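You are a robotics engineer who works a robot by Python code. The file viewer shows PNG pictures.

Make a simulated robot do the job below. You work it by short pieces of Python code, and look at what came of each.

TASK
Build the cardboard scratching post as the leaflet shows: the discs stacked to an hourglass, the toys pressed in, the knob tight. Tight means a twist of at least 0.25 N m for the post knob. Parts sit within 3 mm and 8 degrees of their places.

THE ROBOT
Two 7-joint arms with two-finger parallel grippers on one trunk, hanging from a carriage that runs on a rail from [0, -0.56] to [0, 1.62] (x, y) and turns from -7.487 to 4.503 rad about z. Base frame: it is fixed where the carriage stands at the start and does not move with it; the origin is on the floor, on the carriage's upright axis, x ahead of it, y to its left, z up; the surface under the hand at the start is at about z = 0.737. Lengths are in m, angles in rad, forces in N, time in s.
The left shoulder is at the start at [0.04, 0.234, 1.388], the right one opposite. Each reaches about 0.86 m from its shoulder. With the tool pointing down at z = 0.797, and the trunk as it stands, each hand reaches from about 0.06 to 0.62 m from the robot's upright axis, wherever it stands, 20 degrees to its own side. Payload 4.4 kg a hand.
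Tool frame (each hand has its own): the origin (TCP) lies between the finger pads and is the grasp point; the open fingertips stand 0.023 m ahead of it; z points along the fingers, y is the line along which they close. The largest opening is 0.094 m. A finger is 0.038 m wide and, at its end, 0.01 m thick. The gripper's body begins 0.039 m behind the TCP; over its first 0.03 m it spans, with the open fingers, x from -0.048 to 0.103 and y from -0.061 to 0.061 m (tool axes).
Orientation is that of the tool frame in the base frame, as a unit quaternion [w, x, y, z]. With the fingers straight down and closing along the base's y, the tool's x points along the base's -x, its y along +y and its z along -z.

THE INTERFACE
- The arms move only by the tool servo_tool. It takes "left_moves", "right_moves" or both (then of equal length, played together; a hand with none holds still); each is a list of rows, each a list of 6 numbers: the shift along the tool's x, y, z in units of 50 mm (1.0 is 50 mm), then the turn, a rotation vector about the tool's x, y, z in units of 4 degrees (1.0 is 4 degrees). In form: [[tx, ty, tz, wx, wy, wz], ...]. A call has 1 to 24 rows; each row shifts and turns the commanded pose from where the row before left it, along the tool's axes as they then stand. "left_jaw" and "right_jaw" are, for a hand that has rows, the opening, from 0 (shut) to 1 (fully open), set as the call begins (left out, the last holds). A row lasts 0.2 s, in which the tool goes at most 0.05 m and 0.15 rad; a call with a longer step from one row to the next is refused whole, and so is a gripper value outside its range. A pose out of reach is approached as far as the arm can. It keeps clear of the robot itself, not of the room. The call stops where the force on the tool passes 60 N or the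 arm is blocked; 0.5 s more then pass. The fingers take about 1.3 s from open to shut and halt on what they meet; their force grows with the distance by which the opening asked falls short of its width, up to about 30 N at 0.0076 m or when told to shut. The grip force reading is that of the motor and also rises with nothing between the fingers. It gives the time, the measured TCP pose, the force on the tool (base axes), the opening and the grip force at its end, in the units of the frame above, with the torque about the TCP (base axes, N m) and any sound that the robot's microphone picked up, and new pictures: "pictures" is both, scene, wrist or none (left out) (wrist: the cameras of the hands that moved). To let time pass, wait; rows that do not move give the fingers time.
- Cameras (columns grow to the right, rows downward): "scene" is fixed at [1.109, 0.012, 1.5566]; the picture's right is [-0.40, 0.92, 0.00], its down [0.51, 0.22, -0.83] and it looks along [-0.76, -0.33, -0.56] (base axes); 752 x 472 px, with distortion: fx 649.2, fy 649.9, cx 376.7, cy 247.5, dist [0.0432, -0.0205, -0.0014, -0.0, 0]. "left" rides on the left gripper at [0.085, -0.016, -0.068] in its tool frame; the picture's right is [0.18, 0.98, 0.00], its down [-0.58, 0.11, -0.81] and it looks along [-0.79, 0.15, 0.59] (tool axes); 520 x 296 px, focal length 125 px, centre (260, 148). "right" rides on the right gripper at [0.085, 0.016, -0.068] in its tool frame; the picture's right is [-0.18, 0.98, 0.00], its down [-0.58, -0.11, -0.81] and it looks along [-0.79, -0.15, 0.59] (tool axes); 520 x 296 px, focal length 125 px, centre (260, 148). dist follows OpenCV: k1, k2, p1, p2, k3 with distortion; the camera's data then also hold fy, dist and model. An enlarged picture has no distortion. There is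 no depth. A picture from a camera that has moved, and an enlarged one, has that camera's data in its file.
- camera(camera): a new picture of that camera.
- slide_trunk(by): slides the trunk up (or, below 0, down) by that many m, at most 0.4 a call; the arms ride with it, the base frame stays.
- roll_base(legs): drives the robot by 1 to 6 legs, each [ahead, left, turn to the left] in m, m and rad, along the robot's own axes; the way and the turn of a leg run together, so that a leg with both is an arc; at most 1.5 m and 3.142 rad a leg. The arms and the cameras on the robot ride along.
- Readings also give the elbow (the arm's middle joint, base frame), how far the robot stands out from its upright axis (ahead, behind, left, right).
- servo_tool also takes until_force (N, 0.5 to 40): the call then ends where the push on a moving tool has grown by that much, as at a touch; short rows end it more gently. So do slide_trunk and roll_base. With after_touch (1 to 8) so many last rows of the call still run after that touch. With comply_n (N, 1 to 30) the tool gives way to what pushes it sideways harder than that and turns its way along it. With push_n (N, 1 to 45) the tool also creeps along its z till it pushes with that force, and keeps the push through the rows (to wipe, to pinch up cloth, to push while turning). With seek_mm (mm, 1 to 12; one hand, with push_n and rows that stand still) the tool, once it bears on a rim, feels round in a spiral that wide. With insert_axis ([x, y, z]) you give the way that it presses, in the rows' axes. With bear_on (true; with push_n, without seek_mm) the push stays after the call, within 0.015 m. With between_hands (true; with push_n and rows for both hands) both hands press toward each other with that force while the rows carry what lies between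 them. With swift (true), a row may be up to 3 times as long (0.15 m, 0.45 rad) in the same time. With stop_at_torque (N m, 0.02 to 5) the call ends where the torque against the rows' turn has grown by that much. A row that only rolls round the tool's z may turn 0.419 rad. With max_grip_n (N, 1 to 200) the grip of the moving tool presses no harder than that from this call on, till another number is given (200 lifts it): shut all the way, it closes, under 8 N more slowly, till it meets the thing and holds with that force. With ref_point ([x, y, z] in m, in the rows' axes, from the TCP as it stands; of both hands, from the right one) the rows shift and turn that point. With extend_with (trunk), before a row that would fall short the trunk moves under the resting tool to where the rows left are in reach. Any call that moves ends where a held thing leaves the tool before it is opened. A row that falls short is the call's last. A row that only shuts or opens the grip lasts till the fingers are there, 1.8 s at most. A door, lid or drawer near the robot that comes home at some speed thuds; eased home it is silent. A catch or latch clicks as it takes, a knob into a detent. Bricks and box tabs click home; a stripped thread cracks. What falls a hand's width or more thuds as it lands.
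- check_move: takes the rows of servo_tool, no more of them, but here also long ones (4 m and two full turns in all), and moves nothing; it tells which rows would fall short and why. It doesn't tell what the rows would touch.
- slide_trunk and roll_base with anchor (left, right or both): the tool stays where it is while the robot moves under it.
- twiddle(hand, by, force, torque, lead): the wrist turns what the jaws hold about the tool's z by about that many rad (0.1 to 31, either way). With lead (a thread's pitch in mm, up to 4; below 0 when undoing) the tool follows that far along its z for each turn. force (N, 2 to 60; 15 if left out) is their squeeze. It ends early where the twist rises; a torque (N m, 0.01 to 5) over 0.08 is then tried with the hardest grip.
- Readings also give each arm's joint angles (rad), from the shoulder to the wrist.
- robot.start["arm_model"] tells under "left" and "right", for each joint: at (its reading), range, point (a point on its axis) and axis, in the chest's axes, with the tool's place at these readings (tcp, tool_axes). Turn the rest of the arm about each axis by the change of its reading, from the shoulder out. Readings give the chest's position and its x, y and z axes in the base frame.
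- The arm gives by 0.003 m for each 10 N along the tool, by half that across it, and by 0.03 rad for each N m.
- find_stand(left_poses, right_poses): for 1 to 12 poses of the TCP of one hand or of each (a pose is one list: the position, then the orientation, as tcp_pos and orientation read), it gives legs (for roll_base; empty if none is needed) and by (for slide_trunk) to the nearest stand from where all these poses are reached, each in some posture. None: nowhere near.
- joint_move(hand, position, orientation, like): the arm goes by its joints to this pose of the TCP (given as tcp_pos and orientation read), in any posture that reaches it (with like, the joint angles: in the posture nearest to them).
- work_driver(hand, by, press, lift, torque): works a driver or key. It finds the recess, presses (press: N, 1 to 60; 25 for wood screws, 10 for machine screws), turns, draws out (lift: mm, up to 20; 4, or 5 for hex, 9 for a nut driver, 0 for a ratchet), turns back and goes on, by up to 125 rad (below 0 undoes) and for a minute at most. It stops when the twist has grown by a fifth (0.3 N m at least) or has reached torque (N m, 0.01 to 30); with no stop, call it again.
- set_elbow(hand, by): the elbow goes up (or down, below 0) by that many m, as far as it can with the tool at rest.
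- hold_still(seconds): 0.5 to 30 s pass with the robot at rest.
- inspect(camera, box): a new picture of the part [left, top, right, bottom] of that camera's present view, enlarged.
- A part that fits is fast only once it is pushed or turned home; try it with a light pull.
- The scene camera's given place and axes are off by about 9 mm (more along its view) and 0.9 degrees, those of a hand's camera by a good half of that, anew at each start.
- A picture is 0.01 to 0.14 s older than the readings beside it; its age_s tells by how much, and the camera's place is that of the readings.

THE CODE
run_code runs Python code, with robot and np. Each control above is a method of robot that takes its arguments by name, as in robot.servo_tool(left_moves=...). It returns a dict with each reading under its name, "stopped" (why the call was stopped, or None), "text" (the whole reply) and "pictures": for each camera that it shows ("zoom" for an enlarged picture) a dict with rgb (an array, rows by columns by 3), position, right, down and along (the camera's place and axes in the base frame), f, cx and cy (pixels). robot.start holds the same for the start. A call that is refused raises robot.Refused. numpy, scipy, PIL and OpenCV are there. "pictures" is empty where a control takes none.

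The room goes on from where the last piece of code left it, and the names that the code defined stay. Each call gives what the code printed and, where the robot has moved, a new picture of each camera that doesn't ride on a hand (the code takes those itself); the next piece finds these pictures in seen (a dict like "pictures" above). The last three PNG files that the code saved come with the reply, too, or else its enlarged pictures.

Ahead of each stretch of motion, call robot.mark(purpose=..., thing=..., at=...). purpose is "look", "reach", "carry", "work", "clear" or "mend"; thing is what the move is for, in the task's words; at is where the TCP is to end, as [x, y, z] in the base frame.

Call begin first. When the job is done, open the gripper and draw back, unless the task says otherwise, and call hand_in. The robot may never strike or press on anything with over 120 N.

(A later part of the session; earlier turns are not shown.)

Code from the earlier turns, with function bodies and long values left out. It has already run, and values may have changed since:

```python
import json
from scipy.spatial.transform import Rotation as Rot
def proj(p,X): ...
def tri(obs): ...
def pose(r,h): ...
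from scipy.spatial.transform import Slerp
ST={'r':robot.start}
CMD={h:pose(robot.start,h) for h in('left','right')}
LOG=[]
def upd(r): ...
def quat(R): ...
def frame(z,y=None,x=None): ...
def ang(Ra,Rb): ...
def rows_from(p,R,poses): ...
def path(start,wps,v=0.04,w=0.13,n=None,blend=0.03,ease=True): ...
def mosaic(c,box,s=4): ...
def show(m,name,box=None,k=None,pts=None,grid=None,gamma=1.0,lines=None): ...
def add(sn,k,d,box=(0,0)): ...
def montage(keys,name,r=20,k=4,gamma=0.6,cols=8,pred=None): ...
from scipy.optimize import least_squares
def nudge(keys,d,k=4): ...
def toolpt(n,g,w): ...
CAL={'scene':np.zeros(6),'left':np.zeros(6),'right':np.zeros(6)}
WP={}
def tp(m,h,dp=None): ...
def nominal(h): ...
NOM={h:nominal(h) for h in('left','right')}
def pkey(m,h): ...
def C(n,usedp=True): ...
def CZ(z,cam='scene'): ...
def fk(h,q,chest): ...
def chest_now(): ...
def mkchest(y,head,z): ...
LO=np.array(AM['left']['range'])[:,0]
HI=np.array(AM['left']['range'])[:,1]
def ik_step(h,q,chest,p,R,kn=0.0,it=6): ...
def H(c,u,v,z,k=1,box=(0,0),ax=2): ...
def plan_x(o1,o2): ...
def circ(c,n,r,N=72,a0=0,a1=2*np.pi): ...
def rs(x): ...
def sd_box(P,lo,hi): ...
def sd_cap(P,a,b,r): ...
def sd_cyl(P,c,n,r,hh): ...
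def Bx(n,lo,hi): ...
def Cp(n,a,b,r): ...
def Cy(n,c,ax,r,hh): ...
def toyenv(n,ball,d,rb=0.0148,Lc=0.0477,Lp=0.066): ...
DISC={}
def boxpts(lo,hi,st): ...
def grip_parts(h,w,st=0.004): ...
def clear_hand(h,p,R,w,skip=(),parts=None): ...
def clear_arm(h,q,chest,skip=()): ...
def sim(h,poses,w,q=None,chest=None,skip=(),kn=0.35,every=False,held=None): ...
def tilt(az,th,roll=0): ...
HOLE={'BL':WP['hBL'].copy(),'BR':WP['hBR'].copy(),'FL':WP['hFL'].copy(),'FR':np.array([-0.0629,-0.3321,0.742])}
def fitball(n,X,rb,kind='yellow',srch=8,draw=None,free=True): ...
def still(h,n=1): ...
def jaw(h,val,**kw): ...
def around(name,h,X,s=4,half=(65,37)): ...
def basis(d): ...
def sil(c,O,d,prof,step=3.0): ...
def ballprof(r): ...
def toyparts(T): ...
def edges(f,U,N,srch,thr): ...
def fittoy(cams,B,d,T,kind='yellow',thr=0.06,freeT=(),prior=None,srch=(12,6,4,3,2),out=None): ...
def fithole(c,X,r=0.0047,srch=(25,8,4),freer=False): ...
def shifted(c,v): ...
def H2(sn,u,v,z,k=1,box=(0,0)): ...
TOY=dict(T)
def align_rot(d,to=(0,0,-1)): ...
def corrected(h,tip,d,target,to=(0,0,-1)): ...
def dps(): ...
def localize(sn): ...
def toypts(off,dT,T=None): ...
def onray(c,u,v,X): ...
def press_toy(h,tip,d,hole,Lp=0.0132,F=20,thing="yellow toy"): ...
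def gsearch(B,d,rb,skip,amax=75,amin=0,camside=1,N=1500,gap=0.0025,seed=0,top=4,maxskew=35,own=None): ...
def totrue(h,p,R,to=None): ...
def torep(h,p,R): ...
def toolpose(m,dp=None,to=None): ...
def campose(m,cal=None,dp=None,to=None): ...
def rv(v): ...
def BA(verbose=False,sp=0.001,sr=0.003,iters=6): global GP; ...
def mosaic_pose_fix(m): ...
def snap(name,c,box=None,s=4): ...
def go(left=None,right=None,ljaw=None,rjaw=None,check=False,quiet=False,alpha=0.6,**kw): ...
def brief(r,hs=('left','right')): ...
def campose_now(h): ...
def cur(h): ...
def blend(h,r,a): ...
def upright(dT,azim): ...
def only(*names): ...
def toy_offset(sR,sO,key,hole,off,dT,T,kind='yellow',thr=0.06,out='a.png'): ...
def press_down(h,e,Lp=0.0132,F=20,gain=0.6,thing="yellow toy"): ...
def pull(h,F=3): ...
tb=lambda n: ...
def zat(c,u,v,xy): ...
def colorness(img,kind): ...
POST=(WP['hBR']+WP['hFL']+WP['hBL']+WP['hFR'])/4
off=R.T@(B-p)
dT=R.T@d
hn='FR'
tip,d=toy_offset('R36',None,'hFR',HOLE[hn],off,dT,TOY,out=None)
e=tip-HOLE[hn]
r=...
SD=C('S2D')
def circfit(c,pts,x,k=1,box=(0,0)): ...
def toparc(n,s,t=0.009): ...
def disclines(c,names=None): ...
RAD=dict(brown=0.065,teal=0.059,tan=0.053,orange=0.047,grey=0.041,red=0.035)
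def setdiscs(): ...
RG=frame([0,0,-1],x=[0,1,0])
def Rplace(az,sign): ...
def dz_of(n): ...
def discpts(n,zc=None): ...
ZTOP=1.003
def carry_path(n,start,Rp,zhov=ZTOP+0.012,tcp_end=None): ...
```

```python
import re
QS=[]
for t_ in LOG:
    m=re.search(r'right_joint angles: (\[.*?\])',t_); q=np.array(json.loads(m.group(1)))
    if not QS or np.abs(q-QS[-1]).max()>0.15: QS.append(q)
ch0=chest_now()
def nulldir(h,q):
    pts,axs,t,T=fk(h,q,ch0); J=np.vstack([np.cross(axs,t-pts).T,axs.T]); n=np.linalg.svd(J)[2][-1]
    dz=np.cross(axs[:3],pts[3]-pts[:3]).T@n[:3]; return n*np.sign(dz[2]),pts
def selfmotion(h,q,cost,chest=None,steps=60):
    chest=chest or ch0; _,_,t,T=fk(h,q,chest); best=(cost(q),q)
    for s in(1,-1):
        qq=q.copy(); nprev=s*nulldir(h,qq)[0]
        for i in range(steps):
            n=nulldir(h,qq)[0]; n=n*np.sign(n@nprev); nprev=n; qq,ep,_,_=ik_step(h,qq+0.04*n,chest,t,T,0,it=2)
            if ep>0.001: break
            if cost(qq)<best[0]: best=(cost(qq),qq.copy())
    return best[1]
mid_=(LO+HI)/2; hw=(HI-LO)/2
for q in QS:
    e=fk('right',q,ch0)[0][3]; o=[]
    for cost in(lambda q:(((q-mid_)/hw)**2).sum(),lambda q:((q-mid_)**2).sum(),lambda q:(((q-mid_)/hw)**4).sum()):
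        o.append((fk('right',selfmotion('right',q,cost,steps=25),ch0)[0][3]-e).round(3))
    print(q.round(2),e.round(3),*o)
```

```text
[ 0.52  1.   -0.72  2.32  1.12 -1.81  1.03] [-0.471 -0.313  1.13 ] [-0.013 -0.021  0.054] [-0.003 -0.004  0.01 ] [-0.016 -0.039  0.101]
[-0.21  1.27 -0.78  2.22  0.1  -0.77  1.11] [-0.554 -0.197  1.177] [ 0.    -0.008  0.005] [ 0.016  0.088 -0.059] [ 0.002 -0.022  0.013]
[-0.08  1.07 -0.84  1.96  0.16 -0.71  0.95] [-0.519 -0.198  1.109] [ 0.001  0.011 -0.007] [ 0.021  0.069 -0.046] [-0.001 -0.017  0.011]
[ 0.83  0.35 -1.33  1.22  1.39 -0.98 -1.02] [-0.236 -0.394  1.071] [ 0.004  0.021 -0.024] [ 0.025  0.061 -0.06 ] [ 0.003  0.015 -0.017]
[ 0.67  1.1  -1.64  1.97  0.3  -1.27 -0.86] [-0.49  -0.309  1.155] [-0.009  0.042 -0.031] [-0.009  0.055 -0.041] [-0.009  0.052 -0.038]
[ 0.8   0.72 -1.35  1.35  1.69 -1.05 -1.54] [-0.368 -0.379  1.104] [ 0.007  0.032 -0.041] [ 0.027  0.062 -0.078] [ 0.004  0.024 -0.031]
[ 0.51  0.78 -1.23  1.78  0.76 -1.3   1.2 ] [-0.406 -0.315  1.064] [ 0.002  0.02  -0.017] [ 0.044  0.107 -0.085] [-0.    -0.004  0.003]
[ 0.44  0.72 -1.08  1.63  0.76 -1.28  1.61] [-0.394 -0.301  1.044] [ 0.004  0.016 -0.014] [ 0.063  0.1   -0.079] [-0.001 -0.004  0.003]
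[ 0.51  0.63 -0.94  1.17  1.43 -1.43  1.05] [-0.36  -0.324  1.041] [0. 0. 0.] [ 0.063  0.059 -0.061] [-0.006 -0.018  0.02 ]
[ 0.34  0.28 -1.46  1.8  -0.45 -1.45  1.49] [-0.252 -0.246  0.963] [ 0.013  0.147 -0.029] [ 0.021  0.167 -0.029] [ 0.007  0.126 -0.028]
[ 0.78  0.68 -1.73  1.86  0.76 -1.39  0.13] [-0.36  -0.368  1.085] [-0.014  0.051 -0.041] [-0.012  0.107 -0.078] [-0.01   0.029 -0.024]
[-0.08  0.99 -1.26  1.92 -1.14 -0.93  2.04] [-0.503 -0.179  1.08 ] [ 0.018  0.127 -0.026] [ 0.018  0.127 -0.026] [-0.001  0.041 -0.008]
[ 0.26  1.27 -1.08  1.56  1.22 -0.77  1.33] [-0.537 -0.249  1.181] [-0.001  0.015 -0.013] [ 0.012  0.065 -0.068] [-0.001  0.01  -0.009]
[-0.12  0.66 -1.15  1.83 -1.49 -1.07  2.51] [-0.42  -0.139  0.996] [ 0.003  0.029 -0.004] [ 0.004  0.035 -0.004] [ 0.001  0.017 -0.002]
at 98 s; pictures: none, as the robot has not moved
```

```python
AIR=('airer1','airer2','airer3')
def worst_elbow(h,q,chest,names=AIR,span=14):
    _,_,t,T=fk(h,q,chest); sk=only(*names); w=clear_arm(h,q,chest,sk)[0]
    for s in(1,-1):
        qq=q.copy(); nprev=s*nulldir(h,qq)[0]
        for i in range(span):
            n=nulldir(h,qq)[0]; n=n*np.sign(n@nprev); nprev=n; qq,ep,_,_=ik_step(h,qq+0.08*n,chest,t,T,0,it=2)
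            if ep>0.001: break
            w=min(w,clear_arm(h,qq,chest,sk)[0])
    return w
def solve(h,q,chest,p,R,n=12):
    _,_,t,T=fk(h,q,chest)
    for pp,RR in path((t,T),[(p,R)],n=n,ease=False)+[(p,R)]*4: q,ep,er,pts=ik_step(h,q,chest,pp,RR,0.6)
    return q,ep+0.1*er,pts[3]
qL=np.array(ST['r']['left_joint angles'])
def RGl(lean): return rv([-np.radians(lean),0,0])@RG      # wrist toward the robot
for head,cy,tz in((-55,0,1.308),(-50,0,1.308),(-60,0.04,1.308),(-74,0.1,1.308)):
    ch=mkchest(cy,np.radians(head),tz); print('=== heading',head,cy,tz)
    for nm,dv,lean in(('teal1',[0,0,0],0),('teal1',[0,0,0.11],0),('orange1',[0,0,0.1],0),('teal2',[0,0,0],20),('teal2',[0,0.12,0.03],20),('teal2',[0,0,0.11],20),('grey2',[0,0,0],0),('grey2',[0,0,0.08],0),('orange2',[0,0,0.03],0)):
        R=RGl(lean); p=DISC[nm][:3]-R[:,2]*dz_of(nm)+dv; q,e,el=solve('left',qL,ch,p,R); w=worst_elbow('left',q,ch)
        print(nm,dv,lean,'err %.3f'%e,q.round(2),el.round(2),'nominal %.0f'%(1000*clear_arm('left',q,ch,only(*AIR))[0][0]),'worst %.0f'%(w[0]*1000),w[1:])
    for sign in(1,-1):
        R=Rplace(88,sign); q,e,el=solve('left',qL,ch,np.array([0.026,-0.353,1.02]),R,25); print(' place',sign,'err %.3f'%e,q.round(2),el.round(2))
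        q,e,el=solve('left',q,ch,np.array([0.026,-0.353,0.797]),R); print(' low  ',sign,'err %.3f'%e,q.round(2),el.round(2))
```

```text
=== heading -55 0 1.308
teal1 [0, 0, 0] 0 err 0.000 [ 0.91 -0.08 -1.13  0.75  0.78 -1.38  0.15] [ 0.34 -0.18  1.09] nominal 134 worst 113 ('elbow', 'airer1')
teal1 [0, 0, 0.11] 0 err 0.000 [ 1.05  0.04 -1.22  1.08  0.97 -1.58  0.33] [ 0.39 -0.18  1.13] nominal 82 worst 59 ('elbow', 'airer1')
orange1 [0, 0, 0.1] 0 err 0.000 [ 0.91  0.38 -1.33  1.65  0.96 -1.59  0.58] [ 0.47 -0.07  1.09] nominal 88 worst 10 ('elbow', 'airer1')
teal2 [0, 0, 0] 20 err 0.000 [ 0.84  0.22 -1.07  0.98  0.81 -1.05  0.03] [ 0.42 -0.1   1.07] nominal 48 worst 18 ('fore0', 'airer1')
teal2 [0, 0.12, 0.03] 20 err 0.000 [ 0.73  0.59 -1.14  1.57  0.8  -1.14  0.28] [0.5  0.02 1.07] nominal 14 worst 12 ('wrist', 'airer1')
teal2 [0, 0, 0.11] 20 err 0.000 [ 0.96  0.34 -1.11  1.27  0.9  -1.25  0.18] [ 0.47 -0.09  1.11] nominal 24 worst -17 ('fore0', 'airer1')
grey2 [0, 0, 0] 0 err 0.000 [ 0.78  0.38 -1.18  1.2   0.88 -1.35  0.13] [ 0.46 -0.05  1.06] nominal 25 worst 19 ('wrist', 'airer1')
grey2 [0, 0, 0.08] 0 err 0.000 [ 0.88  0.47 -1.2   1.41  0.97 -1.48  0.24] [ 0.49 -0.04  1.1 ] nominal 30 worst 1 ('fore', 'airer1')
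orange2 [0, 0, 0.03] 0 err 0.000 [ 0.82  0.41 -1.24  1.39  0.9  -1.44  0.3 ] [ 0.47 -0.05  1.07] nominal 68 worst 21 ('fore0', 'airer1')
 place 1 err 0.000 [ 0.21  0.07 -1.36  1.94 -1.02 -0.84 -0.46] [0.26 0.03 0.94]
 low   1 err 0.000 [ 0.19  0.   -1.46  1.18 -1.73 -0.81  0.51] [0.23 0.02 0.94]
 place -1 err 0.000 [-0.37 -0.23 -0.85  1.94 -0.53 -0.26  1.66] [0.06 0.13 0.97]
 low   -1 err 0.000 [-0.16 -0.16 -0.84  1.18  0.41  0.45  0.97] [0.13 0.09 0.94]
=== heading -50 0 1.308
teal1 [0, 0, 0] 0 err 0.000 [ 0.93 -0.25 -1.09  0.52  0.72 -1.32  0.03] [ 0.3  -0.18  1.11] nominal 141 worst 141 ('wrist', 'airer2')
teal1 [0, 0, 0.11] 0 err 0.000 [ 1.06 -0.09 -1.22  0.94  0.93 -1.56  0.24] [ 0.37 -0.17  1.14] nominal 106 worst 86 ('elbow', 'airer1')
orange1 [0, 0, 0.1] 0 err 0.000 [ 0.93  0.27 -1.35  1.57  0.96 -1.59  0.52] [ 0.45 -0.06  1.09] nominal 100 worst 29 ('elbow', 'airer1')
teal2 [0, 0, 0] 20 err 0.000 [ 0.87  0.08 -1.06  0.83  0.8  -1.03 -0.07] [ 0.4  -0.1   1.08] nominal 58 worst 37 ('fore0', 'airer1')
teal2 [0, 0.12, 0.03] 20 err 0.000 [ 0.77  0.48 -1.17  1.49  0.81 -1.14  0.22] [0.48 0.02 1.07] nominal 13 worst 12 ('wrist', 'airer1')
teal2 [0, 0, 0.11] 20 err 0.000 [ 0.99  0.21 -1.13  1.15  0.9  -1.24  0.11] [ 0.45 -0.09  1.12] nominal 35 worst -2 ('fore0', 'airer1')
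grey2 [0, 0, 0] 0 err 0.000 [ 0.81  0.26 -1.19  1.09  0.86 -1.35  0.06] [ 0.44 -0.05  1.06] nominal 23 worst 19 ('wrist', 'airer1')
grey2 [0, 0, 0.08] 0 err 0.000 [ 0.91  0.36 -1.23  1.32  0.96 -1.49  0.18] [ 0.47 -0.04  1.09] nominal 36 worst 11 ('fore', 'airer1')
orange2 [0, 0, 0.03] 0 err 0.000 [ 0.84  0.3  -1.25  1.3   0.89 -1.45  0.23] [ 0.45 -0.04  1.07] nominal 71 worst 35 ('fore0', 'airer1')
 place 1 err 0.000 [ 0.21  0.03 -1.39  1.91 -0.99 -0.79 -0.48] [0.25 0.04 0.94]
 low   1 err 0.000 [ 0.21 -0.04 -1.51  1.14 -1.76 -0.77  0.54] [0.22 0.03 0.94]
 place -1 err 0.000 [-0.34 -0.22 -0.91  1.91 -0.45 -0.27  1.6 ] [0.06 0.13 0.96]
 low   -1 err 0.000 [-0.13 -0.16 -0.91  1.14  0.41  0.45  1.  ] [0.12 0.09 0.94]
=== heading -60 0.04 1.308
teal1 [0, 0, 0] 0 err 0.000 [ 0.96 -0.13 -1.03  0.53  0.75 -1.32  0.07] [ 0.31 -0.18  1.11] nominal 141 worst 141 ('fore0', 'airer1')
teal1 [0, 0, 0.11] 0 err 0.000 [ 1.07  0.04 -1.16  0.95  0.94 -1.56  0.28] [ 0.38 -0.17  1.14] nominal 96 worst 76 ('elbow', 'airer1')
orange1 [0, 0, 0.1] 0 err 0.000 [ 0.92  0.39 -1.28  1.57  0.97 -1.58  0.57] [ 0.47 -0.07  1.1 ] nominal 89 worst 19 ('elbow', 'airer1')
teal2 [0, 0, 0] 20 err 0.000 [ 0.86  0.22 -1.    0.86  0.81 -1.02 -0.  ] [ 0.42 -0.1   1.08] nominal 52 worst 27 ('fore0', 'airer1')
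teal2 [0, 0.12, 0.03] 20 err 0.000 [ 0.73  0.6  -1.1   1.52  0.81 -1.13  0.29] [0.5  0.02 1.08] nominal 14 worst 12 ('wrist', 'airer1')
teal2 [0, 0, 0.11] 20 err 0.000 [ 0.97  0.35 -1.06  1.18  0.9  -1.24  0.16] [ 0.46 -0.09  1.12] nominal 27 worst -11 ('fore0', 'airer1')
grey2 [0, 0, 0] 0 err 0.000 [ 0.78  0.39 -1.13  1.12  0.89 -1.34  0.12] [ 0.45 -0.05  1.06] nominal 25 worst 19 ('wrist', 'airer1')
grey2 [0, 0, 0.08] 0 err 0.000 [ 0.88  0.49 -1.16  1.34  0.98 -1.48  0.23] [ 0.49 -0.04  1.1 ] nominal 31 worst 4 ('fore', 'airer1')
orange2 [0, 0, 0.03] 0 err 0.000 [ 0.82  0.42 -1.19  1.32  0.91 -1.43  0.29] [ 0.47 -0.05  1.08] nominal 68 worst 26 ('fore0', 'airer1')
 place 1 err 0.000 [ 0.29  0.06 -1.32  1.87 -1.   -0.89 -0.4 ] [0.27 0.02 0.95]
 low   1 err 0.000 [ 0.25 -0.03 -1.42  1.1  -1.69 -0.83  0.53] [0.23 0.02 0.95]
 place -1 err 0.000 [-0.29 -0.29 -0.77  1.87 -0.62 -0.26  1.76] [0.07 0.13 0.96]
 low   -1 err 0.000 [-0.1  -0.22 -0.74  1.1   0.39  0.47  0.98] [0.13 0.08 0.95]
=== heading -74 0.1 1.308
teal1 [0, 0, 0] 0 err 0.000 [ 0.98  0.05 -0.93  0.5   0.78 -1.3   0.08] [ 0.32 -0.18  1.11] nominal 141 worst 140 ('fore0', 'airer1')
teal1 [0, 0, 0.11] 0 err 0.000 [ 1.06  0.23 -1.06  0.93  0.95 -1.55  0.3 ] [ 0.38 -0.18  1.14] nominal 90 worst 72 ('elbow', 'airer1')
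orange1 [0, 0, 0.1] 0 err 0.000 [ 0.88  0.57 -1.17  1.57  1.   -1.55  0.61] [ 0.48 -0.08  1.11] nominal 79 worst 14 ('elbow', 'airer1')
teal2 [0, 0, 0] 20 err 0.000 [ 0.83  0.4  -0.91  0.87  0.84 -1.01  0.05] [ 0.43 -0.1   1.08] nominal 46 worst 21 ('fore0', 'airer1')
teal2 [0, 0.12, 0.03] 20 err 0.000 [ 0.66  0.77 -1.    1.53  0.84 -1.09  0.38] [0.52 0.01 1.09] nominal 16 worst 12 ('wrist', 'airer1')
teal2 [0, 0, 0.11] 20 err 0.000 [ 0.92  0.54 -0.96  1.19  0.91 -1.23  0.21] [ 0.48 -0.09  1.12] nominal 21 worst -16 ('fore0', 'airer1')
grey2 [0, 0, 0] 0 err 0.000 [ 0.74  0.56 -1.03  1.13  0.94 -1.3   0.18] [ 0.47 -0.05  1.07] nominal 26 worst 20 ('wrist', 'airer1')
grey2 [0, 0, 0.08] 0 err 0.000 [ 0.82  0.67 -1.06  1.35  1.02 -1.44  0.29] [ 0.5  -0.04  1.11] nominal 25 worst -0 ('fore', 'airer1')
orange2 [0, 0, 0.03] 0 err 0.000 [ 0.78  0.59 -1.09  1.33  0.96 -1.4   0.35] [ 0.48 -0.05  1.09] nominal 61 worst 20 ('fore0', 'airer1')
 place 1 err 0.000 [ 0.39  0.14 -1.22  1.84 -0.98 -1.01 -0.31] [ 0.3  -0.01  0.96]
 low   1 err 0.000 [ 0.3   0.01 -1.29  1.06 -1.6  -0.9   0.53] [0.24 0.   0.95]
 place -1 err 0.000 [-0.17 -0.32 -0.59  1.84 -0.85 -0.31  2.03] [0.1  0.12 0.96]
 low   -1 err 0.060 [-0.08 -0.15 -0.64  1.41 -1.56 -0.32  2.96] [0.16 0.11 0.94]
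at 98 s; pictures: none, as the robot has not moved
```

```python
import inspect as _i
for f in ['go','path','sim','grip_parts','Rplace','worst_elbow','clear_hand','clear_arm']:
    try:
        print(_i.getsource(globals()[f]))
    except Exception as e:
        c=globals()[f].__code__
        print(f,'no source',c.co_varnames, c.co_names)
r=robot.camera(camera='scene')
print(r['text'])
from PIL import Image
Image.fromarray(r['pictures']['scene']['rgb']).resize((1504,944),Image.LANCZOS).save('s.png')
print(DISC)
print(Rplace(90,1))
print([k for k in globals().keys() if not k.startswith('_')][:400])
```

```text
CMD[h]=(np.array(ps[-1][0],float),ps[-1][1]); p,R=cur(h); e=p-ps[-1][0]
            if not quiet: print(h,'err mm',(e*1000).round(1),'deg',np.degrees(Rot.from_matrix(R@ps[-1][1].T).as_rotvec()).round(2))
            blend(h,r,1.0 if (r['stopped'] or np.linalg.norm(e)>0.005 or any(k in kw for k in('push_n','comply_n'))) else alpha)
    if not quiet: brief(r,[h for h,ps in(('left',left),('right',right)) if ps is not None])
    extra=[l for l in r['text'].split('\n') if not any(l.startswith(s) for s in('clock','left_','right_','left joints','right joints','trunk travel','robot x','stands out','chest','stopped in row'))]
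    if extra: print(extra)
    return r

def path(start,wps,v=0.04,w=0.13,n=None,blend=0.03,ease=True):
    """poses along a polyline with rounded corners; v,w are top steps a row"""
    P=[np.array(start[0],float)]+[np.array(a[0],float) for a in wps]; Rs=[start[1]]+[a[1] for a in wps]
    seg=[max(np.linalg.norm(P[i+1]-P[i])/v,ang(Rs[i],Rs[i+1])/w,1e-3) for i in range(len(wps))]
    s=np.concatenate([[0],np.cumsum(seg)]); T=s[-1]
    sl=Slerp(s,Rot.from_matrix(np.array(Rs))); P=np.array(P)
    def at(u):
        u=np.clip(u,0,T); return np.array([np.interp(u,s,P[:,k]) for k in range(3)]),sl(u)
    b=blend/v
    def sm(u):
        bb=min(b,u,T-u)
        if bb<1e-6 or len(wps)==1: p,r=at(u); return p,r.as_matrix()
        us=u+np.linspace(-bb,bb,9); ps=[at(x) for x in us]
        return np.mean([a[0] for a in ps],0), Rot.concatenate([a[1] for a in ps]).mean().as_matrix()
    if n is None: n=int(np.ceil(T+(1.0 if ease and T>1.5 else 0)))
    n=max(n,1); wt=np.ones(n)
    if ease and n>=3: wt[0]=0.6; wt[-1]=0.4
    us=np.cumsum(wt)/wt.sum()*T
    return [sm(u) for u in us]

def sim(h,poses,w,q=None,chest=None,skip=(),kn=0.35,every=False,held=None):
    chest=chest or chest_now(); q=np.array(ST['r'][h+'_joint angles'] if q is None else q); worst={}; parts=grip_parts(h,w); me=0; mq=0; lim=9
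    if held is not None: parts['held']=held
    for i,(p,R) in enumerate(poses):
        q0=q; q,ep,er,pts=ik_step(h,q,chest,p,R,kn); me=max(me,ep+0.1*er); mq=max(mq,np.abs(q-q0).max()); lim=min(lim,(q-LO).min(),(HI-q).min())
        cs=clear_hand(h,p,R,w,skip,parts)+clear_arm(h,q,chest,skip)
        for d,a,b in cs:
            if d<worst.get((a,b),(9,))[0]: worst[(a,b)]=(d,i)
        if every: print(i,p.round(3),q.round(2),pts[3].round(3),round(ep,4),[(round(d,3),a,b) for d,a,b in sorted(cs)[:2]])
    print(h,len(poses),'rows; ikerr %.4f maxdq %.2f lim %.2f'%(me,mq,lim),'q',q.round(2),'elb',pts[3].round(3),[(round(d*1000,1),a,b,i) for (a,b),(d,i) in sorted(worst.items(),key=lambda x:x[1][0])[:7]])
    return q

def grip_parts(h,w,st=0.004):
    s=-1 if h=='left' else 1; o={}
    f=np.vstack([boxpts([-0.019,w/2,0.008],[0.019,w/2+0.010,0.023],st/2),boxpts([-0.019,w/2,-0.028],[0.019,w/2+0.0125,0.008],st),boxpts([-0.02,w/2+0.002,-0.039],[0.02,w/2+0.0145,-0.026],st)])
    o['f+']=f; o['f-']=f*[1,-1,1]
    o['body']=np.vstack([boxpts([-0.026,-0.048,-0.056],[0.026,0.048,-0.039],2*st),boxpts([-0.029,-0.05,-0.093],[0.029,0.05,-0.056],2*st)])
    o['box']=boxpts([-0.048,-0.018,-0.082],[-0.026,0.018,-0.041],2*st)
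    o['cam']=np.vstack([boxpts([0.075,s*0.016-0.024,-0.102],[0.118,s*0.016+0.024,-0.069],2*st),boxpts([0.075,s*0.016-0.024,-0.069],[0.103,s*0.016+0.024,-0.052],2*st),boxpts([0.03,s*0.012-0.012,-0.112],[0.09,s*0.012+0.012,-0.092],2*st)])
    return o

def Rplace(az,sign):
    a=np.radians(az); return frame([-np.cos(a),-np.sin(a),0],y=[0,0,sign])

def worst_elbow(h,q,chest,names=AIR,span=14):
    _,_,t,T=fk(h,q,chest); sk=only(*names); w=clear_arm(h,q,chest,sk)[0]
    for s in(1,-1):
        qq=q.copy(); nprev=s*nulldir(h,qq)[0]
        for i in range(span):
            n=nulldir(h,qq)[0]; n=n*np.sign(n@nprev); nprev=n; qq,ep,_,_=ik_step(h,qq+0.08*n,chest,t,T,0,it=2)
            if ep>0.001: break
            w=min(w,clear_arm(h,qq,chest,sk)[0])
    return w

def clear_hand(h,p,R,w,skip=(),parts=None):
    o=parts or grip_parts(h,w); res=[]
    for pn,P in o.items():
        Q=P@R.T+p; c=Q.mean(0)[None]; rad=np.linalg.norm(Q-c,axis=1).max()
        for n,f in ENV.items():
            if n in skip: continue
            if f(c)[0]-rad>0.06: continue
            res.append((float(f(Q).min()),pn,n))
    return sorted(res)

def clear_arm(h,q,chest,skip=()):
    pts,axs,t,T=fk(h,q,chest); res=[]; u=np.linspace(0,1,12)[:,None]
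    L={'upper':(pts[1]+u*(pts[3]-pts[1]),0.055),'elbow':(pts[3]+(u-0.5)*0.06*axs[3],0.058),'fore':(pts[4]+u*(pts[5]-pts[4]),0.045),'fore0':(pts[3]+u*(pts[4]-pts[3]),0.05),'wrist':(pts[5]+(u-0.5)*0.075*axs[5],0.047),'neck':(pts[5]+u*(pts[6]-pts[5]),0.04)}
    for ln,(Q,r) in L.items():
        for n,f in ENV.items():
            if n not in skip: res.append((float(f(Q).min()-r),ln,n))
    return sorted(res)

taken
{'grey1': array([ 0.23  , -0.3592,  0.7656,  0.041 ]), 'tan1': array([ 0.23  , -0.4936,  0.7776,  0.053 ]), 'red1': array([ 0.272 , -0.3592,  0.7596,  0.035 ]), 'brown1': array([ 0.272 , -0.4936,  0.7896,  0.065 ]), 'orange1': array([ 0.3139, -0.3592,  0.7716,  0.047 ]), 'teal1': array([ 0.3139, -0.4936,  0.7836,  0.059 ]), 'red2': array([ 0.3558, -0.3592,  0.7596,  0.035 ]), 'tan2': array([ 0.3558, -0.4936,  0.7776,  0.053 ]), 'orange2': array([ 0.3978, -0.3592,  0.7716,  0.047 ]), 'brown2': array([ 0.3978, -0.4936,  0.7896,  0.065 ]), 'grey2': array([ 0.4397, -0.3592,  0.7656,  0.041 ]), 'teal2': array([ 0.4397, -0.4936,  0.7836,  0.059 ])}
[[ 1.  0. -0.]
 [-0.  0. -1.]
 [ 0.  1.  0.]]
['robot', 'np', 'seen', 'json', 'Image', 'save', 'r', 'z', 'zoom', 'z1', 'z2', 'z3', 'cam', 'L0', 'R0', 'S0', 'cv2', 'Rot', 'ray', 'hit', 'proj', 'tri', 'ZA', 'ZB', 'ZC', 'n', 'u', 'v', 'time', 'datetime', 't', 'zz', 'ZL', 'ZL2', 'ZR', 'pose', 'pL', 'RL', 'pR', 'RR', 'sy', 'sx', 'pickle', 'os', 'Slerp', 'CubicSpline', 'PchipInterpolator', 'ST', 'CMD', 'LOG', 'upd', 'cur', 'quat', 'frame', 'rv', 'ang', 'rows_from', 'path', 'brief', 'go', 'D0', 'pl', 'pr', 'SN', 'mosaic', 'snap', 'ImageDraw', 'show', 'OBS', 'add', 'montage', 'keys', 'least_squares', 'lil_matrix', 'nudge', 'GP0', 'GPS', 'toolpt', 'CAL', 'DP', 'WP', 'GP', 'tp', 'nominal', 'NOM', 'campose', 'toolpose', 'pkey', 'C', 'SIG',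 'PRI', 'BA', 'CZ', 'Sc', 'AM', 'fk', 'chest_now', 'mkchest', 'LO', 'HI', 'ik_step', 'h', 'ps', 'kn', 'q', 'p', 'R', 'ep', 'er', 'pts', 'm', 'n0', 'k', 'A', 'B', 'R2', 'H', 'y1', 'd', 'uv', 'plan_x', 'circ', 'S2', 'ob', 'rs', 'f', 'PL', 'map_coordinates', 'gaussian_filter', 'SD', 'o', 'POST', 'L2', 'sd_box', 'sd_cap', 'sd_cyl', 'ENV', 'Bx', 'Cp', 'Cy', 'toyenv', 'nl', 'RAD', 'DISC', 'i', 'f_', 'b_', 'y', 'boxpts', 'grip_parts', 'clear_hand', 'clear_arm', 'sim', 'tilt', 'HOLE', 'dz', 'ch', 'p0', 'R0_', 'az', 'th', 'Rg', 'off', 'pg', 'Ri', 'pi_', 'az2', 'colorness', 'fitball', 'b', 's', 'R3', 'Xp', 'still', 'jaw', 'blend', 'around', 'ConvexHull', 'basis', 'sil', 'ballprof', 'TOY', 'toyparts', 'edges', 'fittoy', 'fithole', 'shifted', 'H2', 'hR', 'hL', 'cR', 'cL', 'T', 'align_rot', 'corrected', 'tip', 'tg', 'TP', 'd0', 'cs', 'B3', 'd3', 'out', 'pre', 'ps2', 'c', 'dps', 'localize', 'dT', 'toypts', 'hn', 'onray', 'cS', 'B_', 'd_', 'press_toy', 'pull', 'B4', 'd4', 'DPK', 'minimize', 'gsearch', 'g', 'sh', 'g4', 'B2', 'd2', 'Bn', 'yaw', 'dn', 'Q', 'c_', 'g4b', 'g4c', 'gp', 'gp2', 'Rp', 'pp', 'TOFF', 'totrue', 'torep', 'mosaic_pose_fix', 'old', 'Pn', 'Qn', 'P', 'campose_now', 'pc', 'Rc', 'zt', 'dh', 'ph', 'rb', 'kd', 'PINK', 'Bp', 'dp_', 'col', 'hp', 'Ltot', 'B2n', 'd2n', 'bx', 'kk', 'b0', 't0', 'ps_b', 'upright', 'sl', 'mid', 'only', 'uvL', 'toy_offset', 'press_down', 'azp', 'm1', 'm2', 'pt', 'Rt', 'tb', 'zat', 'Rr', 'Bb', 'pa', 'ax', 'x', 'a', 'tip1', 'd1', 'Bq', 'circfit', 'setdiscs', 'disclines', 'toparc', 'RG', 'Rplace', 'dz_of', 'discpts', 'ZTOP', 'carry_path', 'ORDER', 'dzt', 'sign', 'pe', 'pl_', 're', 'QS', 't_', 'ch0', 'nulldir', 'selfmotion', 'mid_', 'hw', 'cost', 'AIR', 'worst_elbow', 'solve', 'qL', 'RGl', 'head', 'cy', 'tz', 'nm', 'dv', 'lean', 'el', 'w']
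at 98 s; pictures: s.png
```

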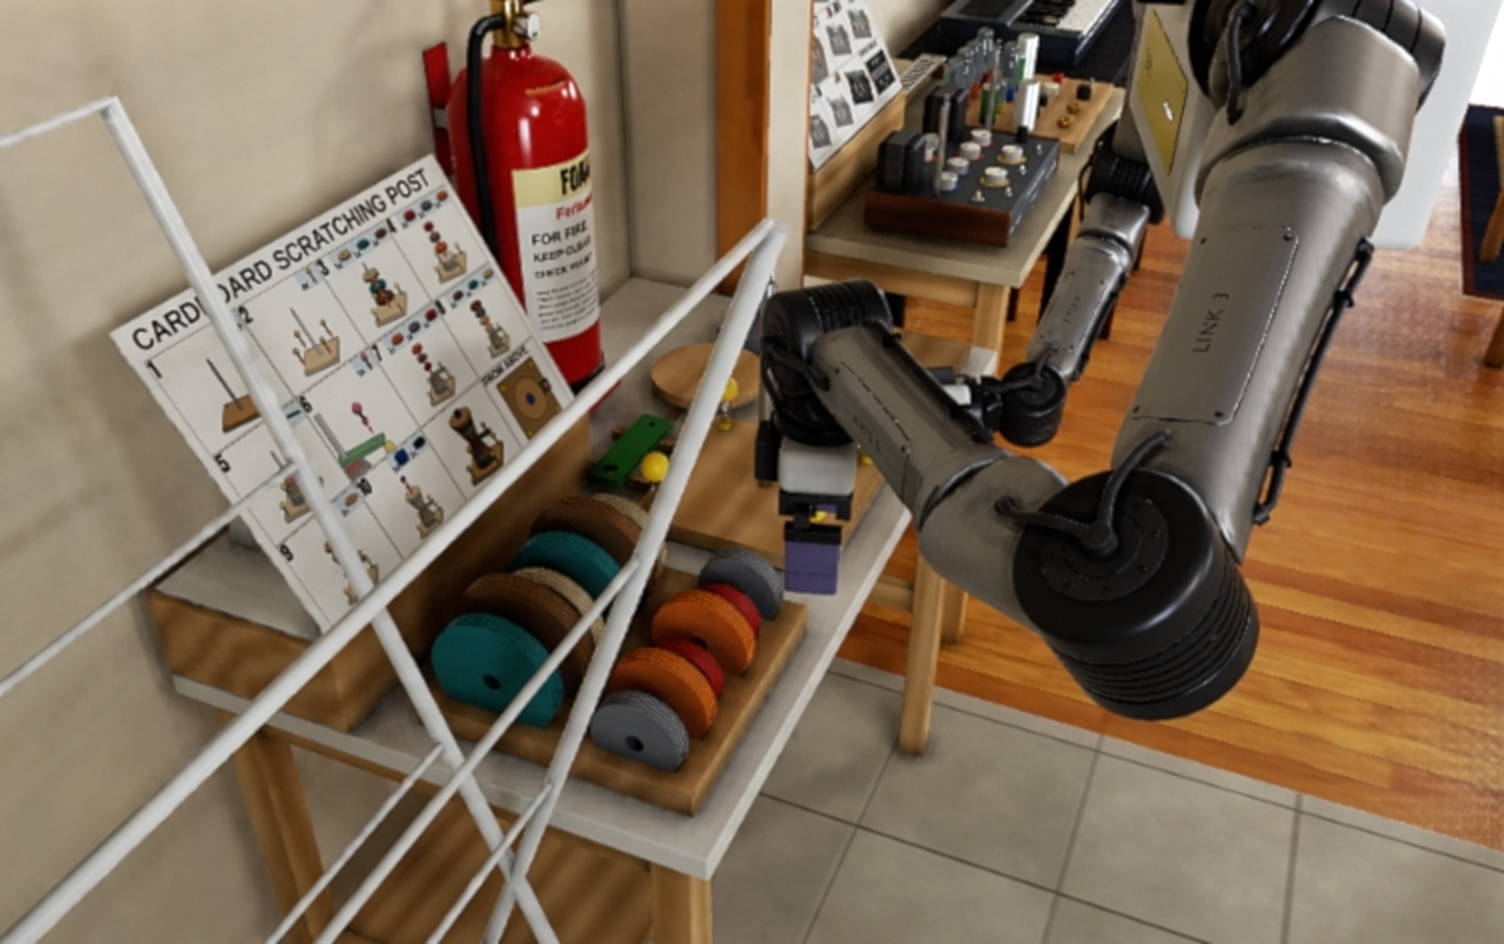

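```python
print(ST['r']['text'])
pR,RR=cur('right'); pL,RL=cur('left')
for pobs,Robs in [((-0.145,-0.45,1.08),tilt(195,30)),((-0.14,-0.46,1.04),tilt(190,35)),((-0.13,-0.45,1.05),tilt(170,35))]:
    pobs=np.array(pobs)
    w1=(pR-RR[:,2]*0.04+[0,0,0.015],RR)
    sl=Slerp([0,1],Rot.from_matrix([RR,Robs]))
    w2=(w1[0]+[-0.025,-0.01,0.08],sl(0.2).as_matrix())
    ps=path((pR,RR),[w1,w2,(pobs,Robs)],v=0.04,w=0.13)
    print(np.degrees(ang(RR,Robs)))
    q=sim('right',ps,0.039)
    qL_=np.array(ST['r']['left_joint angles'])
    for hd in np.linspace(-1.288,-0.873,6):
        ch=mkchest(0,hd,1.308)
        for _ in range(2):
            q,ep,er,pts=ik_step('right',q,ch,pobs,Robs,0.35); qL_,ep2,er2,pts2=ik_step('left',qL_,ch,pL,RL,0.35)
    print('  after turn R',q.round(2),pts[3].round(3),round(ep,4),[(round(d,3),a,b) for d,a,b in clear_arm('right',q,ch)[:2]])
print('  after turn L',qL_.round(2),pts2[3].round(3),[(round(d,3),a,b) for d,a,b in clear_arm('left',qL_,ch)[:2]])
print(LO,HI)
```

```text
clock: 97.7
left_tcp_pos: [0.3513, -0.2426, 0.9598]
left_orientation: [0.0, 0.601, 0.799, 0.0]
left_wrist_force: [-0.3, -0.6, 0.2]
left_moment: [-0.02, 0.0, -0.01]
left_gripper_width: 0.0942
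left_gripper_force: 0.1
left_joint angles: [0.492, 1.049, -0.969, 2.293, 0.967, -1.592, 1.079]
left_elbow: [0.5682, 0.0012, 1.1356]
right_tcp_pos: [-0.0703, -0.3217, 0.8032]
right_orientation: [0.634, 0.565, 0.481, -0.216]
right_wrist_force: [-0.6, -2.4, -0.9]
right_moment: [-0.05, 0.07, -0.01]
right_gripper_width: 0.0269
right_gripper_force: 30.3
right_joint angles: [-0.11, 0.62, -1.161, 1.733, -1.555, -1.084, 2.566]
right_elbow: [-0.4069, -0.1339, 0.9888]
right joints allow a turn about the tool's z of: [0.349, -5.585]
trunk travel left (down, up): [-0.446, 0.324]
robot x, y, heading: [0.0012, 0.0034, -1.288]
stands out: [0.384, 0.094, 0.622, 0.508]
chest position: [-0.0008, -0.0009, 1.3094]
chest axes: [[0.2775, -0.9607, 0.0003], [0.9607, 0.2775, -0.0003], [0.0002, 0.0004, 1.0]]
stopped in row 2 (right hand): the force on the tool changed by as much as was asked; the commanded pose now lies on the row's line, as far along as the tool got
113.87636056907297
right 18 rows; ikerr 0.0000 maxdq 0.48 lim 0.13 q [ 1.35  1.28 -1.61  2.19  1.73 -1.   -0.75] elb [-0.513 -0.331  1.279] [(4.0, 'f-', 'TFR', 0), (10.7, 'f+', 'TFR', 0), (35.3, 'f-', 'base', 0), (41.0, 'cam', 'table', 0), (44.9, 'body', 'pboard', 0), (50.7, 'body', 'table', 0), (55.7, 'f-', 'pboard', 0)]
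  after turn R [ 0.78  1.95 -1.33  2.42  1.84 -0.64 -0.91] [-0.476 -0.355  1.393] 0.0 [(0.159, 'fore0', 'wall'), (0.162, 'fore', 'wall')]
106.96792210381464
right 17 rows; ikerr 0.0000 maxdq 0.56 lim 0.10 q [ 1.74  1.2  -2.21  2.13  1.84 -0.64 -0.83] elb [-0.497 -0.352  1.318] [(4.0, 'f-', 'TFR', 0), (10.7, 'f+', 'TFR', 0), (35.3, 'f-', 'base', 0), (41.0, 'cam', 'table', 0), (45.0, 'body', 'pboard', 0), (50.8, 'body', 'table', 0), (55.7, 'f-', 'pboard', 0)]
  after turn R [ 0.94  1.88 -1.59  2.34  1.81 -0.52 -0.92] [-0.478 -0.365  1.356] 0.0 [(0.151, 'fore0', 'wall'), (0.153, 'fore', 'wall')]
91.11131398226243
right 15 rows; ikerr 0.0000 maxdq 0.37 lim 0.11 q [ 1.03  1.29 -1.4   2.28  1.33 -0.8  -0.16] elb [-0.519 -0.315  1.246] [(4.0, 'f-', 'TFR', 0), (10.6, 'f+', 'TFR', 0), (35.2, 'f-', 'base', 0), (40.8, 'cam', 'table', 0), (44.8, 'body', 'pboard', 0), (50.6, 'body', 'table', 0), (55.6, 'f-', 'pboard', 0)]
  after turn R [ 0.57  1.92 -1.34  2.48  1.01 -0.29  0.16] [-0.462 -0.377  1.397] 0.0 [(0.159, 'fore0', 'wall'), (0.164, 'fore', 'wall')]
  after turn L [ 0.83  0.58 -1.23  2.    0.97 -1.71  0.85] [0.504 0.044 1.094] [(0.107, 'wrist', 'airer1'), (0.119, 'fore', 'airer1')]
[-1.1519 -0.4014 -2.5656  0.0349 -2.8623 -2.0071 -3.002 ] [2.9671 2.5656 2.5656 2.5133 2.8623 2.0071 3.002 ]
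at 98 s; pictures: none, as the robot has not moved
```

```python
for pobs,Robs in [((-0.13,-0.44,0.91),tilt(175,55)),((-0.13,-0.45,0.90),tilt(165,55)),((-0.13,-0.47,0.91),tilt(180,50)),((-0.125,-0.42,0.90),tilt(155,58))]:
    pobs=np.array(pobs)
    w1=(pR-RR[:,2]*0.035+[0,0,0.02],RR)
    sl=Slerp([0,1],Rot.from_matrix([RR,Robs]))
    w2=(w1[0]+[-0.025,-0.005,0.07],sl(0.2).as_matrix())
    ps=path((pR,RR),[w1,w2,(pobs,Robs)],v=0.04,w=0.13)
    print(np.degrees(ang(RR,Robs)))
    q=sim('right',ps,0.039)
    for hd in np.linspace(-1.288,-0.873,6):
        ch=mkchest(0,hd,1.308)
        for _ in range(2): q,ep,er,pts=ik_step('right',q,ch,pobs,Robs,0.35)
    print('  after turn R',q.round(2),pts[3].round(3),round(ep,4),[(round(d,3),a,b) for d,a,b in clear_arm('right',q,ch)[:2]])
# left arm cycle
def ENVsans(gone): return list(gone)
def cycle(n,chest,q,gone,lean,lift,stack,verbose=True,az=90):
    D=DISC[n]; Rg=RGl(lean); zc=dz_of(n); pg=D[:3]-Rg[:,2]*zc; Rp=Rplace(az,1)
    sl=Slerp([0,1],Rot.from_matrix([Rg,Rp])); mid=lambda t: sl(t).as_matrix()
    pe=np.array([POST[0],POST[1],ZTOP+0.016])-Rp[:,2]*zc
    return pg,Rg,pe,Rp,mid
ch50=mkchest(0,-0.873,1.308)
for n in ['brown1','brown2','teal2','grey2','orange2','grey1']:
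    for lean in (0,20):
        pg,Rg,pe,Rp,mid=cycle(n,ch50,qL_,[],lean,0,0)
        out=[]
        for lift in (0,0.04,0.09,0.14):
            q,e,el=solve('left',qL_,ch50,pg+[0,0,lift],Rg)
            out.append((lift,round(clear_arm('left',q,ch50,only(*AIR))[0][0]*1000),round(worst_elbow('left',q,ch50)[0]*1000)))
        print(n,lean,out,q.round(2),el.round(3))
```

```text
83.56179783583167
right 14 rows; ikerr 0.0000 maxdq 0.16 lim 0.37 q [ 0.4   1.15 -1.1   1.94 -1.28  0.39  2.  ] elb [-0.51  -0.275  1.151] [(1.8, 'f-', 'TFR', 0), (11.3, 'f+', 'TFR', 0), (36.9, 'cam', 'pink', 8), (38.0, 'f-', 'base', 0), (40.0, 'cam', 'table', 0), (46.0, 'body', 'pboard', 0), (52.9, 'body', 'table', 0)]
  after turn R [-0.76  1.31 -0.2   2.03 -0.19  0.14  0.93] [-0.461 -0.376  1.214] 0.0329 [(0.155, 'wrist', 'pink'), (0.157, 'neck', 'pink')]
75.1791234646242
right 13 rows; ikerr 0.0000 maxdq 0.29 lim 0.36 q [ 0.89  1.17 -1.76  1.95 -0.51  0.01  1.43] elb [-0.498 -0.324  1.195] [(1.7, 'f-', 'TFR', 0), (11.2, 'f+', 'TFR', 0), (34.9, 'cam', 'pink', 7), (37.8, 'f-', 'base', 0), (39.7, 'cam', 'table', 0), (45.8, 'body', 'pboard', 0), (52.6, 'body', 'table', 0)]
  after turn R [-1.02  1.16  0.09  2.09 -0.25  0.05  0.98] [-0.488 -0.319  1.205] 0.0 [(0.156, 'wrist', 'pink'), (0.157, 'neck', 'pink')]
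90.39716990771917
right 15 rows; ikerr 0.0000 maxdq 0.24 lim 0.36 q [ 0.97  1.14 -1.72  1.85 -0.99  0.35  1.82] elb [-0.488 -0.339  1.202] [(1.8, 'f-', 'TFR', 0), (11.3, 'f+', 'TFR', 0), (36.4, 'cam', 'pink', 8), (38.0, 'f-', 'base', 0), (39.9, 'cam', 'table', 0), (46.0, 'body', 'pboard', 0), (52.8, 'body', 'table', 0)]
  after turn R [-0.    1.59 -1.08  2.03  0.65  0.23  0.18] [-0.432 -0.433  1.286] 0.0 [(0.107, 'elbow', 'wall'), (0.115, 'fore0', 'wall')]
65.48734536988702
right 11 rows; ikerr 0.0000 maxdq 0.24 lim 0.36 q [ 0.5   1.18 -1.41  2.06 -0.45 -0.19  1.32] elb [-0.513 -0.28   1.162] [(2.0, 'f-', 'TFR', 0), (11.9, 'f+', 'TFR', 0), (36.5, 'cam', 'pink', 7), (38.9, 'f-', 'base', 0), (40.9, 'cam', 'table', 0), (46.8, 'body', 'pboard', 0), (53.9, 'body', 'table', 0)]
  after turn R [-1.03  0.99  0.06  2.18 -0.79 -0.1   1.45] [-0.496 -0.263  1.176] 0.0 [(0.135, 'wrist', 'pink'), (0.136, 'neck', 'pink')]
brown1 0 [(0, 168, 152), (0.04, 146, 125), (0.09, 122, 102), (0.14, 102, 86)] [ 1.11 -0.1  -1.26  1.07  1.   -1.63  0.38] [ 0.369 -0.181  1.154]
brown1 20 [(0, 156, 86), (0.04, 139, 69), (0.09, 116, 52), (0.14, 93, 39)] [ 1.02  0.1  -1.29  1.46  0.81 -1.4   0.55] [ 0.419 -0.125  1.119]
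brown2 0 [(0, 67, 66), (0.04, 68, 66), (0.09, 74, 67), (0.14, 69, 55)] [ 1.15 -0.01 -1.15  0.88  0.98 -1.6   0.09] [ 0.402 -0.167  1.166]
brown2 20 [(0, 83, 43), (0.04, 73, 29), (0.09, 60, 16), (0.14, 45, 7)] [ 1.04  0.23 -1.19  1.32  0.92 -1.32  0.27] [ 0.458 -0.095  1.131]
teal2 0 [(0, 45, 44), (0.04, 40, 38), (0.09, 42, 40), (0.14, 52, 45)] [ 1.15 -0.03 -1.08  0.73  0.93 -1.56 -0.05] [ 0.4   -0.17   1.169]
teal2 20 [(0, 58, 37), (0.04, 50, 20), (0.09, 39, 3), (0.14, 28, -8)] [ 1.04  0.24 -1.14  1.21  0.93 -1.28  0.15] [ 0.46  -0.091  1.13 ]
grey2 0 [(0, 23, 19), (0.04, 32, 20), (0.09, 34, 8), (0.14, 25, -3)] [ 1.01  0.41 -1.25  1.44  1.05 -1.57  0.25] [ 0.494 -0.037  1.126]
grey2 20 [(0, 16, 16), (0.04, 13, 13), (0.09, 14, 12), (0.14, 19, 13)] [ 0.88  0.56 -1.19  1.67  0.9  -1.26  0.31] [0.509 0.03  1.106]
orange2 0 [(0, 65, 45), (0.04, 72, 30), (0.09, 60, 15), (0.14, 48, 3)] [ 1.02  0.38 -1.3   1.53  1.07 -1.6   0.37] [ 0.491 -0.046  1.129]
orange2 20 [(0, 56, 56), (0.04, 56, 54), (0.09, 58, 50), (0.14, 62, 38)] [ 0.89  0.54 -1.23  1.77  0.86 -1.32  0.43] [0.506 0.021 1.105]
grey1 0 [(0, 180, 89), (0.04, 160, 72), (0.09, 133, 54), (0.14, 106, 40)] [ 0.98  0.16 -1.43  1.66  0.99 -1.65  0.74] [ 0.43  -0.1    1.102]
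grey1 20 [(0, 225, 92), (0.04, 207, 73), (0.09, 182, 51), (0.14, 155, 32)] [ 0.83  0.29 -1.37  1.9   0.63 -1.49  0.77] [ 0.44  -0.041  1.063]
at 98 s; pictures: none, as the robot has not moved
```

```python
from scipy.spatial import cKDTree
def camof(h,p,R):
    P,Q=NOM[h]; cc=CAL[h]; Rc=R@rv(cc[:3])@Q
    return dict(position=p+R@(P+cc[3:]),right=Rc[:,0],down=Rc[:,1],along=Rc[:,2],f=124.6,cx=260,cy=148)
_GT={}
def visible(h,p,R,w,X):
    if (h,w) not in _GT:
        o=grip_parts(h,w); _GT[(h,w)]=cKDTree(np.vstack([o[k] for k in o if k!='cam']))
    c=camof(h,p,R); u,v=proj(c,X)[0]; d=np.array(X)-c['position']
    if d@c['along']<=0 or not(15<u<505 and 10<v<285): return -1
    L=np.linalg.norm(d); s=np.arange(0.03,min(L,0.2),0.003); Q=(c['position']+np.outer(s,d/L)-p)@R
    return _GT[(h,w)].query(Q)[0].min()
res=[]
top=np.array([POST[0],POST[1],1.005]); low=np.array([POST[0],POST[1],0.80])
for x in(-0.15,-0.12):
  for y in(-0.54,-0.50,-0.46):
    for z in(0.90,0.94,0.98):
      for az in(135,150,165,180):
        for th in(10,20,30):
            p=np.array([x,y,z]); R=tilt(az,th)
            v1=visible('right',p,R,0.06,top); v2=visible('right',p,R,0.06,low)
            if v1>0.010 and v2>0.006: res.append((x,y,z,az,th,round(v1,3),round(v2,3)))
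print(len(res))
qR0=np.array(ST['r']['right_joint angles'])
out=[]
for x,y,z,az,th,v1,v2 in res[::2]:
    p=np.array([x,y,z]); R=tilt(az,th)
    q,e,el=solve('right',qR0,chest_now(),p,R); q2,e2,el2=solve('right',q,ch50,p,R,n=2)
    out.append((min(abs(q[5]),abs(q2[5])),x,y,z,az,th,v1,v2,round(e+e2,4),q.round(2),q2.round(2)))
for o in sorted(out,key=lambda o:-o[0])[::2][:25]: print(o[1:])
```

```text
25
(-0.12, -0.5, 0.94, 135, 10, np.float64(0.015), np.float64(0.037), np.float64(0.0), array([ 0.72,  0.93, -1.12,  1.98,  0.95, -1.36,  0.47]), array([ 0.32,  1.51, -1.02,  2.24,  0.9 , -0.96,  0.83]))
(-0.15, -0.54, 0.98, 150, 10, np.float64(0.015), np.float64(0.033), np.float64(0.0), array([ 0.86,  1.  , -1.15,  1.91,  1.15, -1.33,  0.08]), array([ 0.43,  1.65, -1.05,  2.17,  1.19, -0.86,  0.32]))
(-0.12, -0.5, 0.98, 135, 20, np.float64(0.019), np.float64(0.048), np.float64(0.0), array([ 0.7 ,  1.01, -1.06,  2.11,  0.9 , -1.26,  0.51]), array([ 0.31,  1.64, -1.03,  2.35,  0.73, -0.81,  1.  ]))
(-0.12, -0.54, 0.98, 150, 20, np.float64(0.019), np.float64(0.045), np.float64(0.0), array([ 0.84,  1.  , -1.16,  1.95,  1.1 , -1.15,  0.13]), array([ 0.42,  1.63, -1.06,  2.2 ,  1.02, -0.71,  0.46]))
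(-0.12, -0.5, 0.94, 135, 30, np.float64(0.012), np.float64(0.05), np.float64(0.0), array([ 0.57,  1.03, -1.08,  2.08,  0.7 , -0.99,  0.55]), array([ 0.15,  1.59, -1.04,  2.29,  0.25, -0.68,  1.31]))
(-0.15, -0.54, 0.94, 150, 20, np.float64(0.012), np.float64(0.038), np.float64(0.0), array([ 0.8 ,  1.05, -1.22,  1.89,  1.09, -1.03,  0.06]), array([ 0.35,  1.63, -1.14,  2.12,  0.94, -0.57,  0.46]))
(-0.15, -0.54, 0.98, 150, 30, np.float64(0.018), np.float64(0.049), np.float64(0.0), array([ 0.81,  1.14, -1.2 ,  1.98,  1.12, -0.87,  0.07]), array([ 0.4 ,  1.74, -1.2 ,  2.2 ,  0.76, -0.37,  0.65]))
at 98 s; pictures: none, as the robot has not moved
```

```python
pobs=np.array([-0.12,-0.50,0.94]); Robs=tilt(135,12)
pR,RR=CMD['right']
w1=(pR-RR[:,2]*0.035+[0,0,0.015],RR)
sl=Slerp([0,1],Rot.from_matrix([RR,Robs]))
w2=(w1[0]+[-0.022,-0.005,0.075],sl(0.2).as_matrix())
ps=path((pR,RR),[w1,w2,(pobs,Robs)],v=0.04,w=0.135,blend=0.022)
q=sim('right',ps,0.040)
r=go(right=ps,check=True)
```

```text
right 14 rows; ikerr 0.0000 maxdq 0.26 lim 0.19 q [ 0.73  0.94 -1.15  2.    0.94 -1.31  0.48] elb [-0.442 -0.349  1.138] [(4.7, 'f-', 'TFR', 0), (12.6, 'f+', 'TFR', 0), (35.7, 'f-', 'base', 0), (43.0, 'cam', 'table', 0), (46.3, 'body', 'pboard', 0), (51.5, 'body', 'table', 0), (56.1, 'f-', 'pboard', 0)]
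every row is in reach
at 98 s; pictures: scene
```

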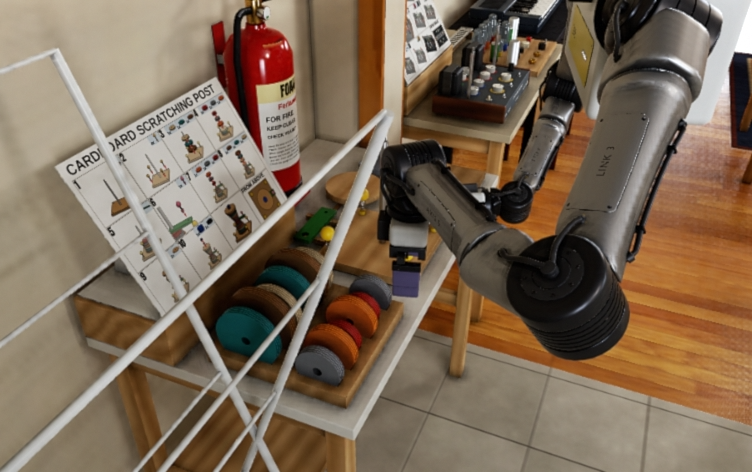

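```python
robot.mark(purpose='clear',thing='yellow toy',at=[float(a) for a in pobs])
r=jaw('right',0.44)
r=go(right=ps,rjaw=0.6)
snap('R38','right',s=4)
show('R38','a.png',k=0.6731)
snap('L38','left',s=4); show('L38','b.png',k=0.6731)
```

```text
t 98.5 stopped: None
  right [-0.0694 -0.3209  0.8022] z [ 0.368 -0.924 -0.102] y [0.818 0.27  0.509] F [-0.3, 0.1, -0.4] M [-0.03, -0.02, 0.01] w 0.0413 g 0.0 elb [-0.4055, -0.1367, 0.9877] q [-0.112, 0.62, -1.162, 1.735, -1.557, -1.086, 2.564]
right err mm [ 0.3 -2.3  1.7] deg [ 0.2  -0.08  0.01]
t 101.8 stopped: None
  right [-0.1197 -0.5028  0.9419] z [ 0.148 -0.144 -0.978] y [0.708 0.707 0.003] F [-0.8, 0.3, -0.1] M [0.02, 0.01, -0.05] w 0.0562 g 0.1 elb [-0.4454, -0.363, 1.1647] q [0.88, 0.972, -1.33, 1.991, 0.981, -1.236, 0.531]
a.png box [0, 0, 2080, 888] k 0.6731
b.png box [0, 0, 2080, 888] k 0.6731
at 102 s; pictures: scene, a.png, b.png
```

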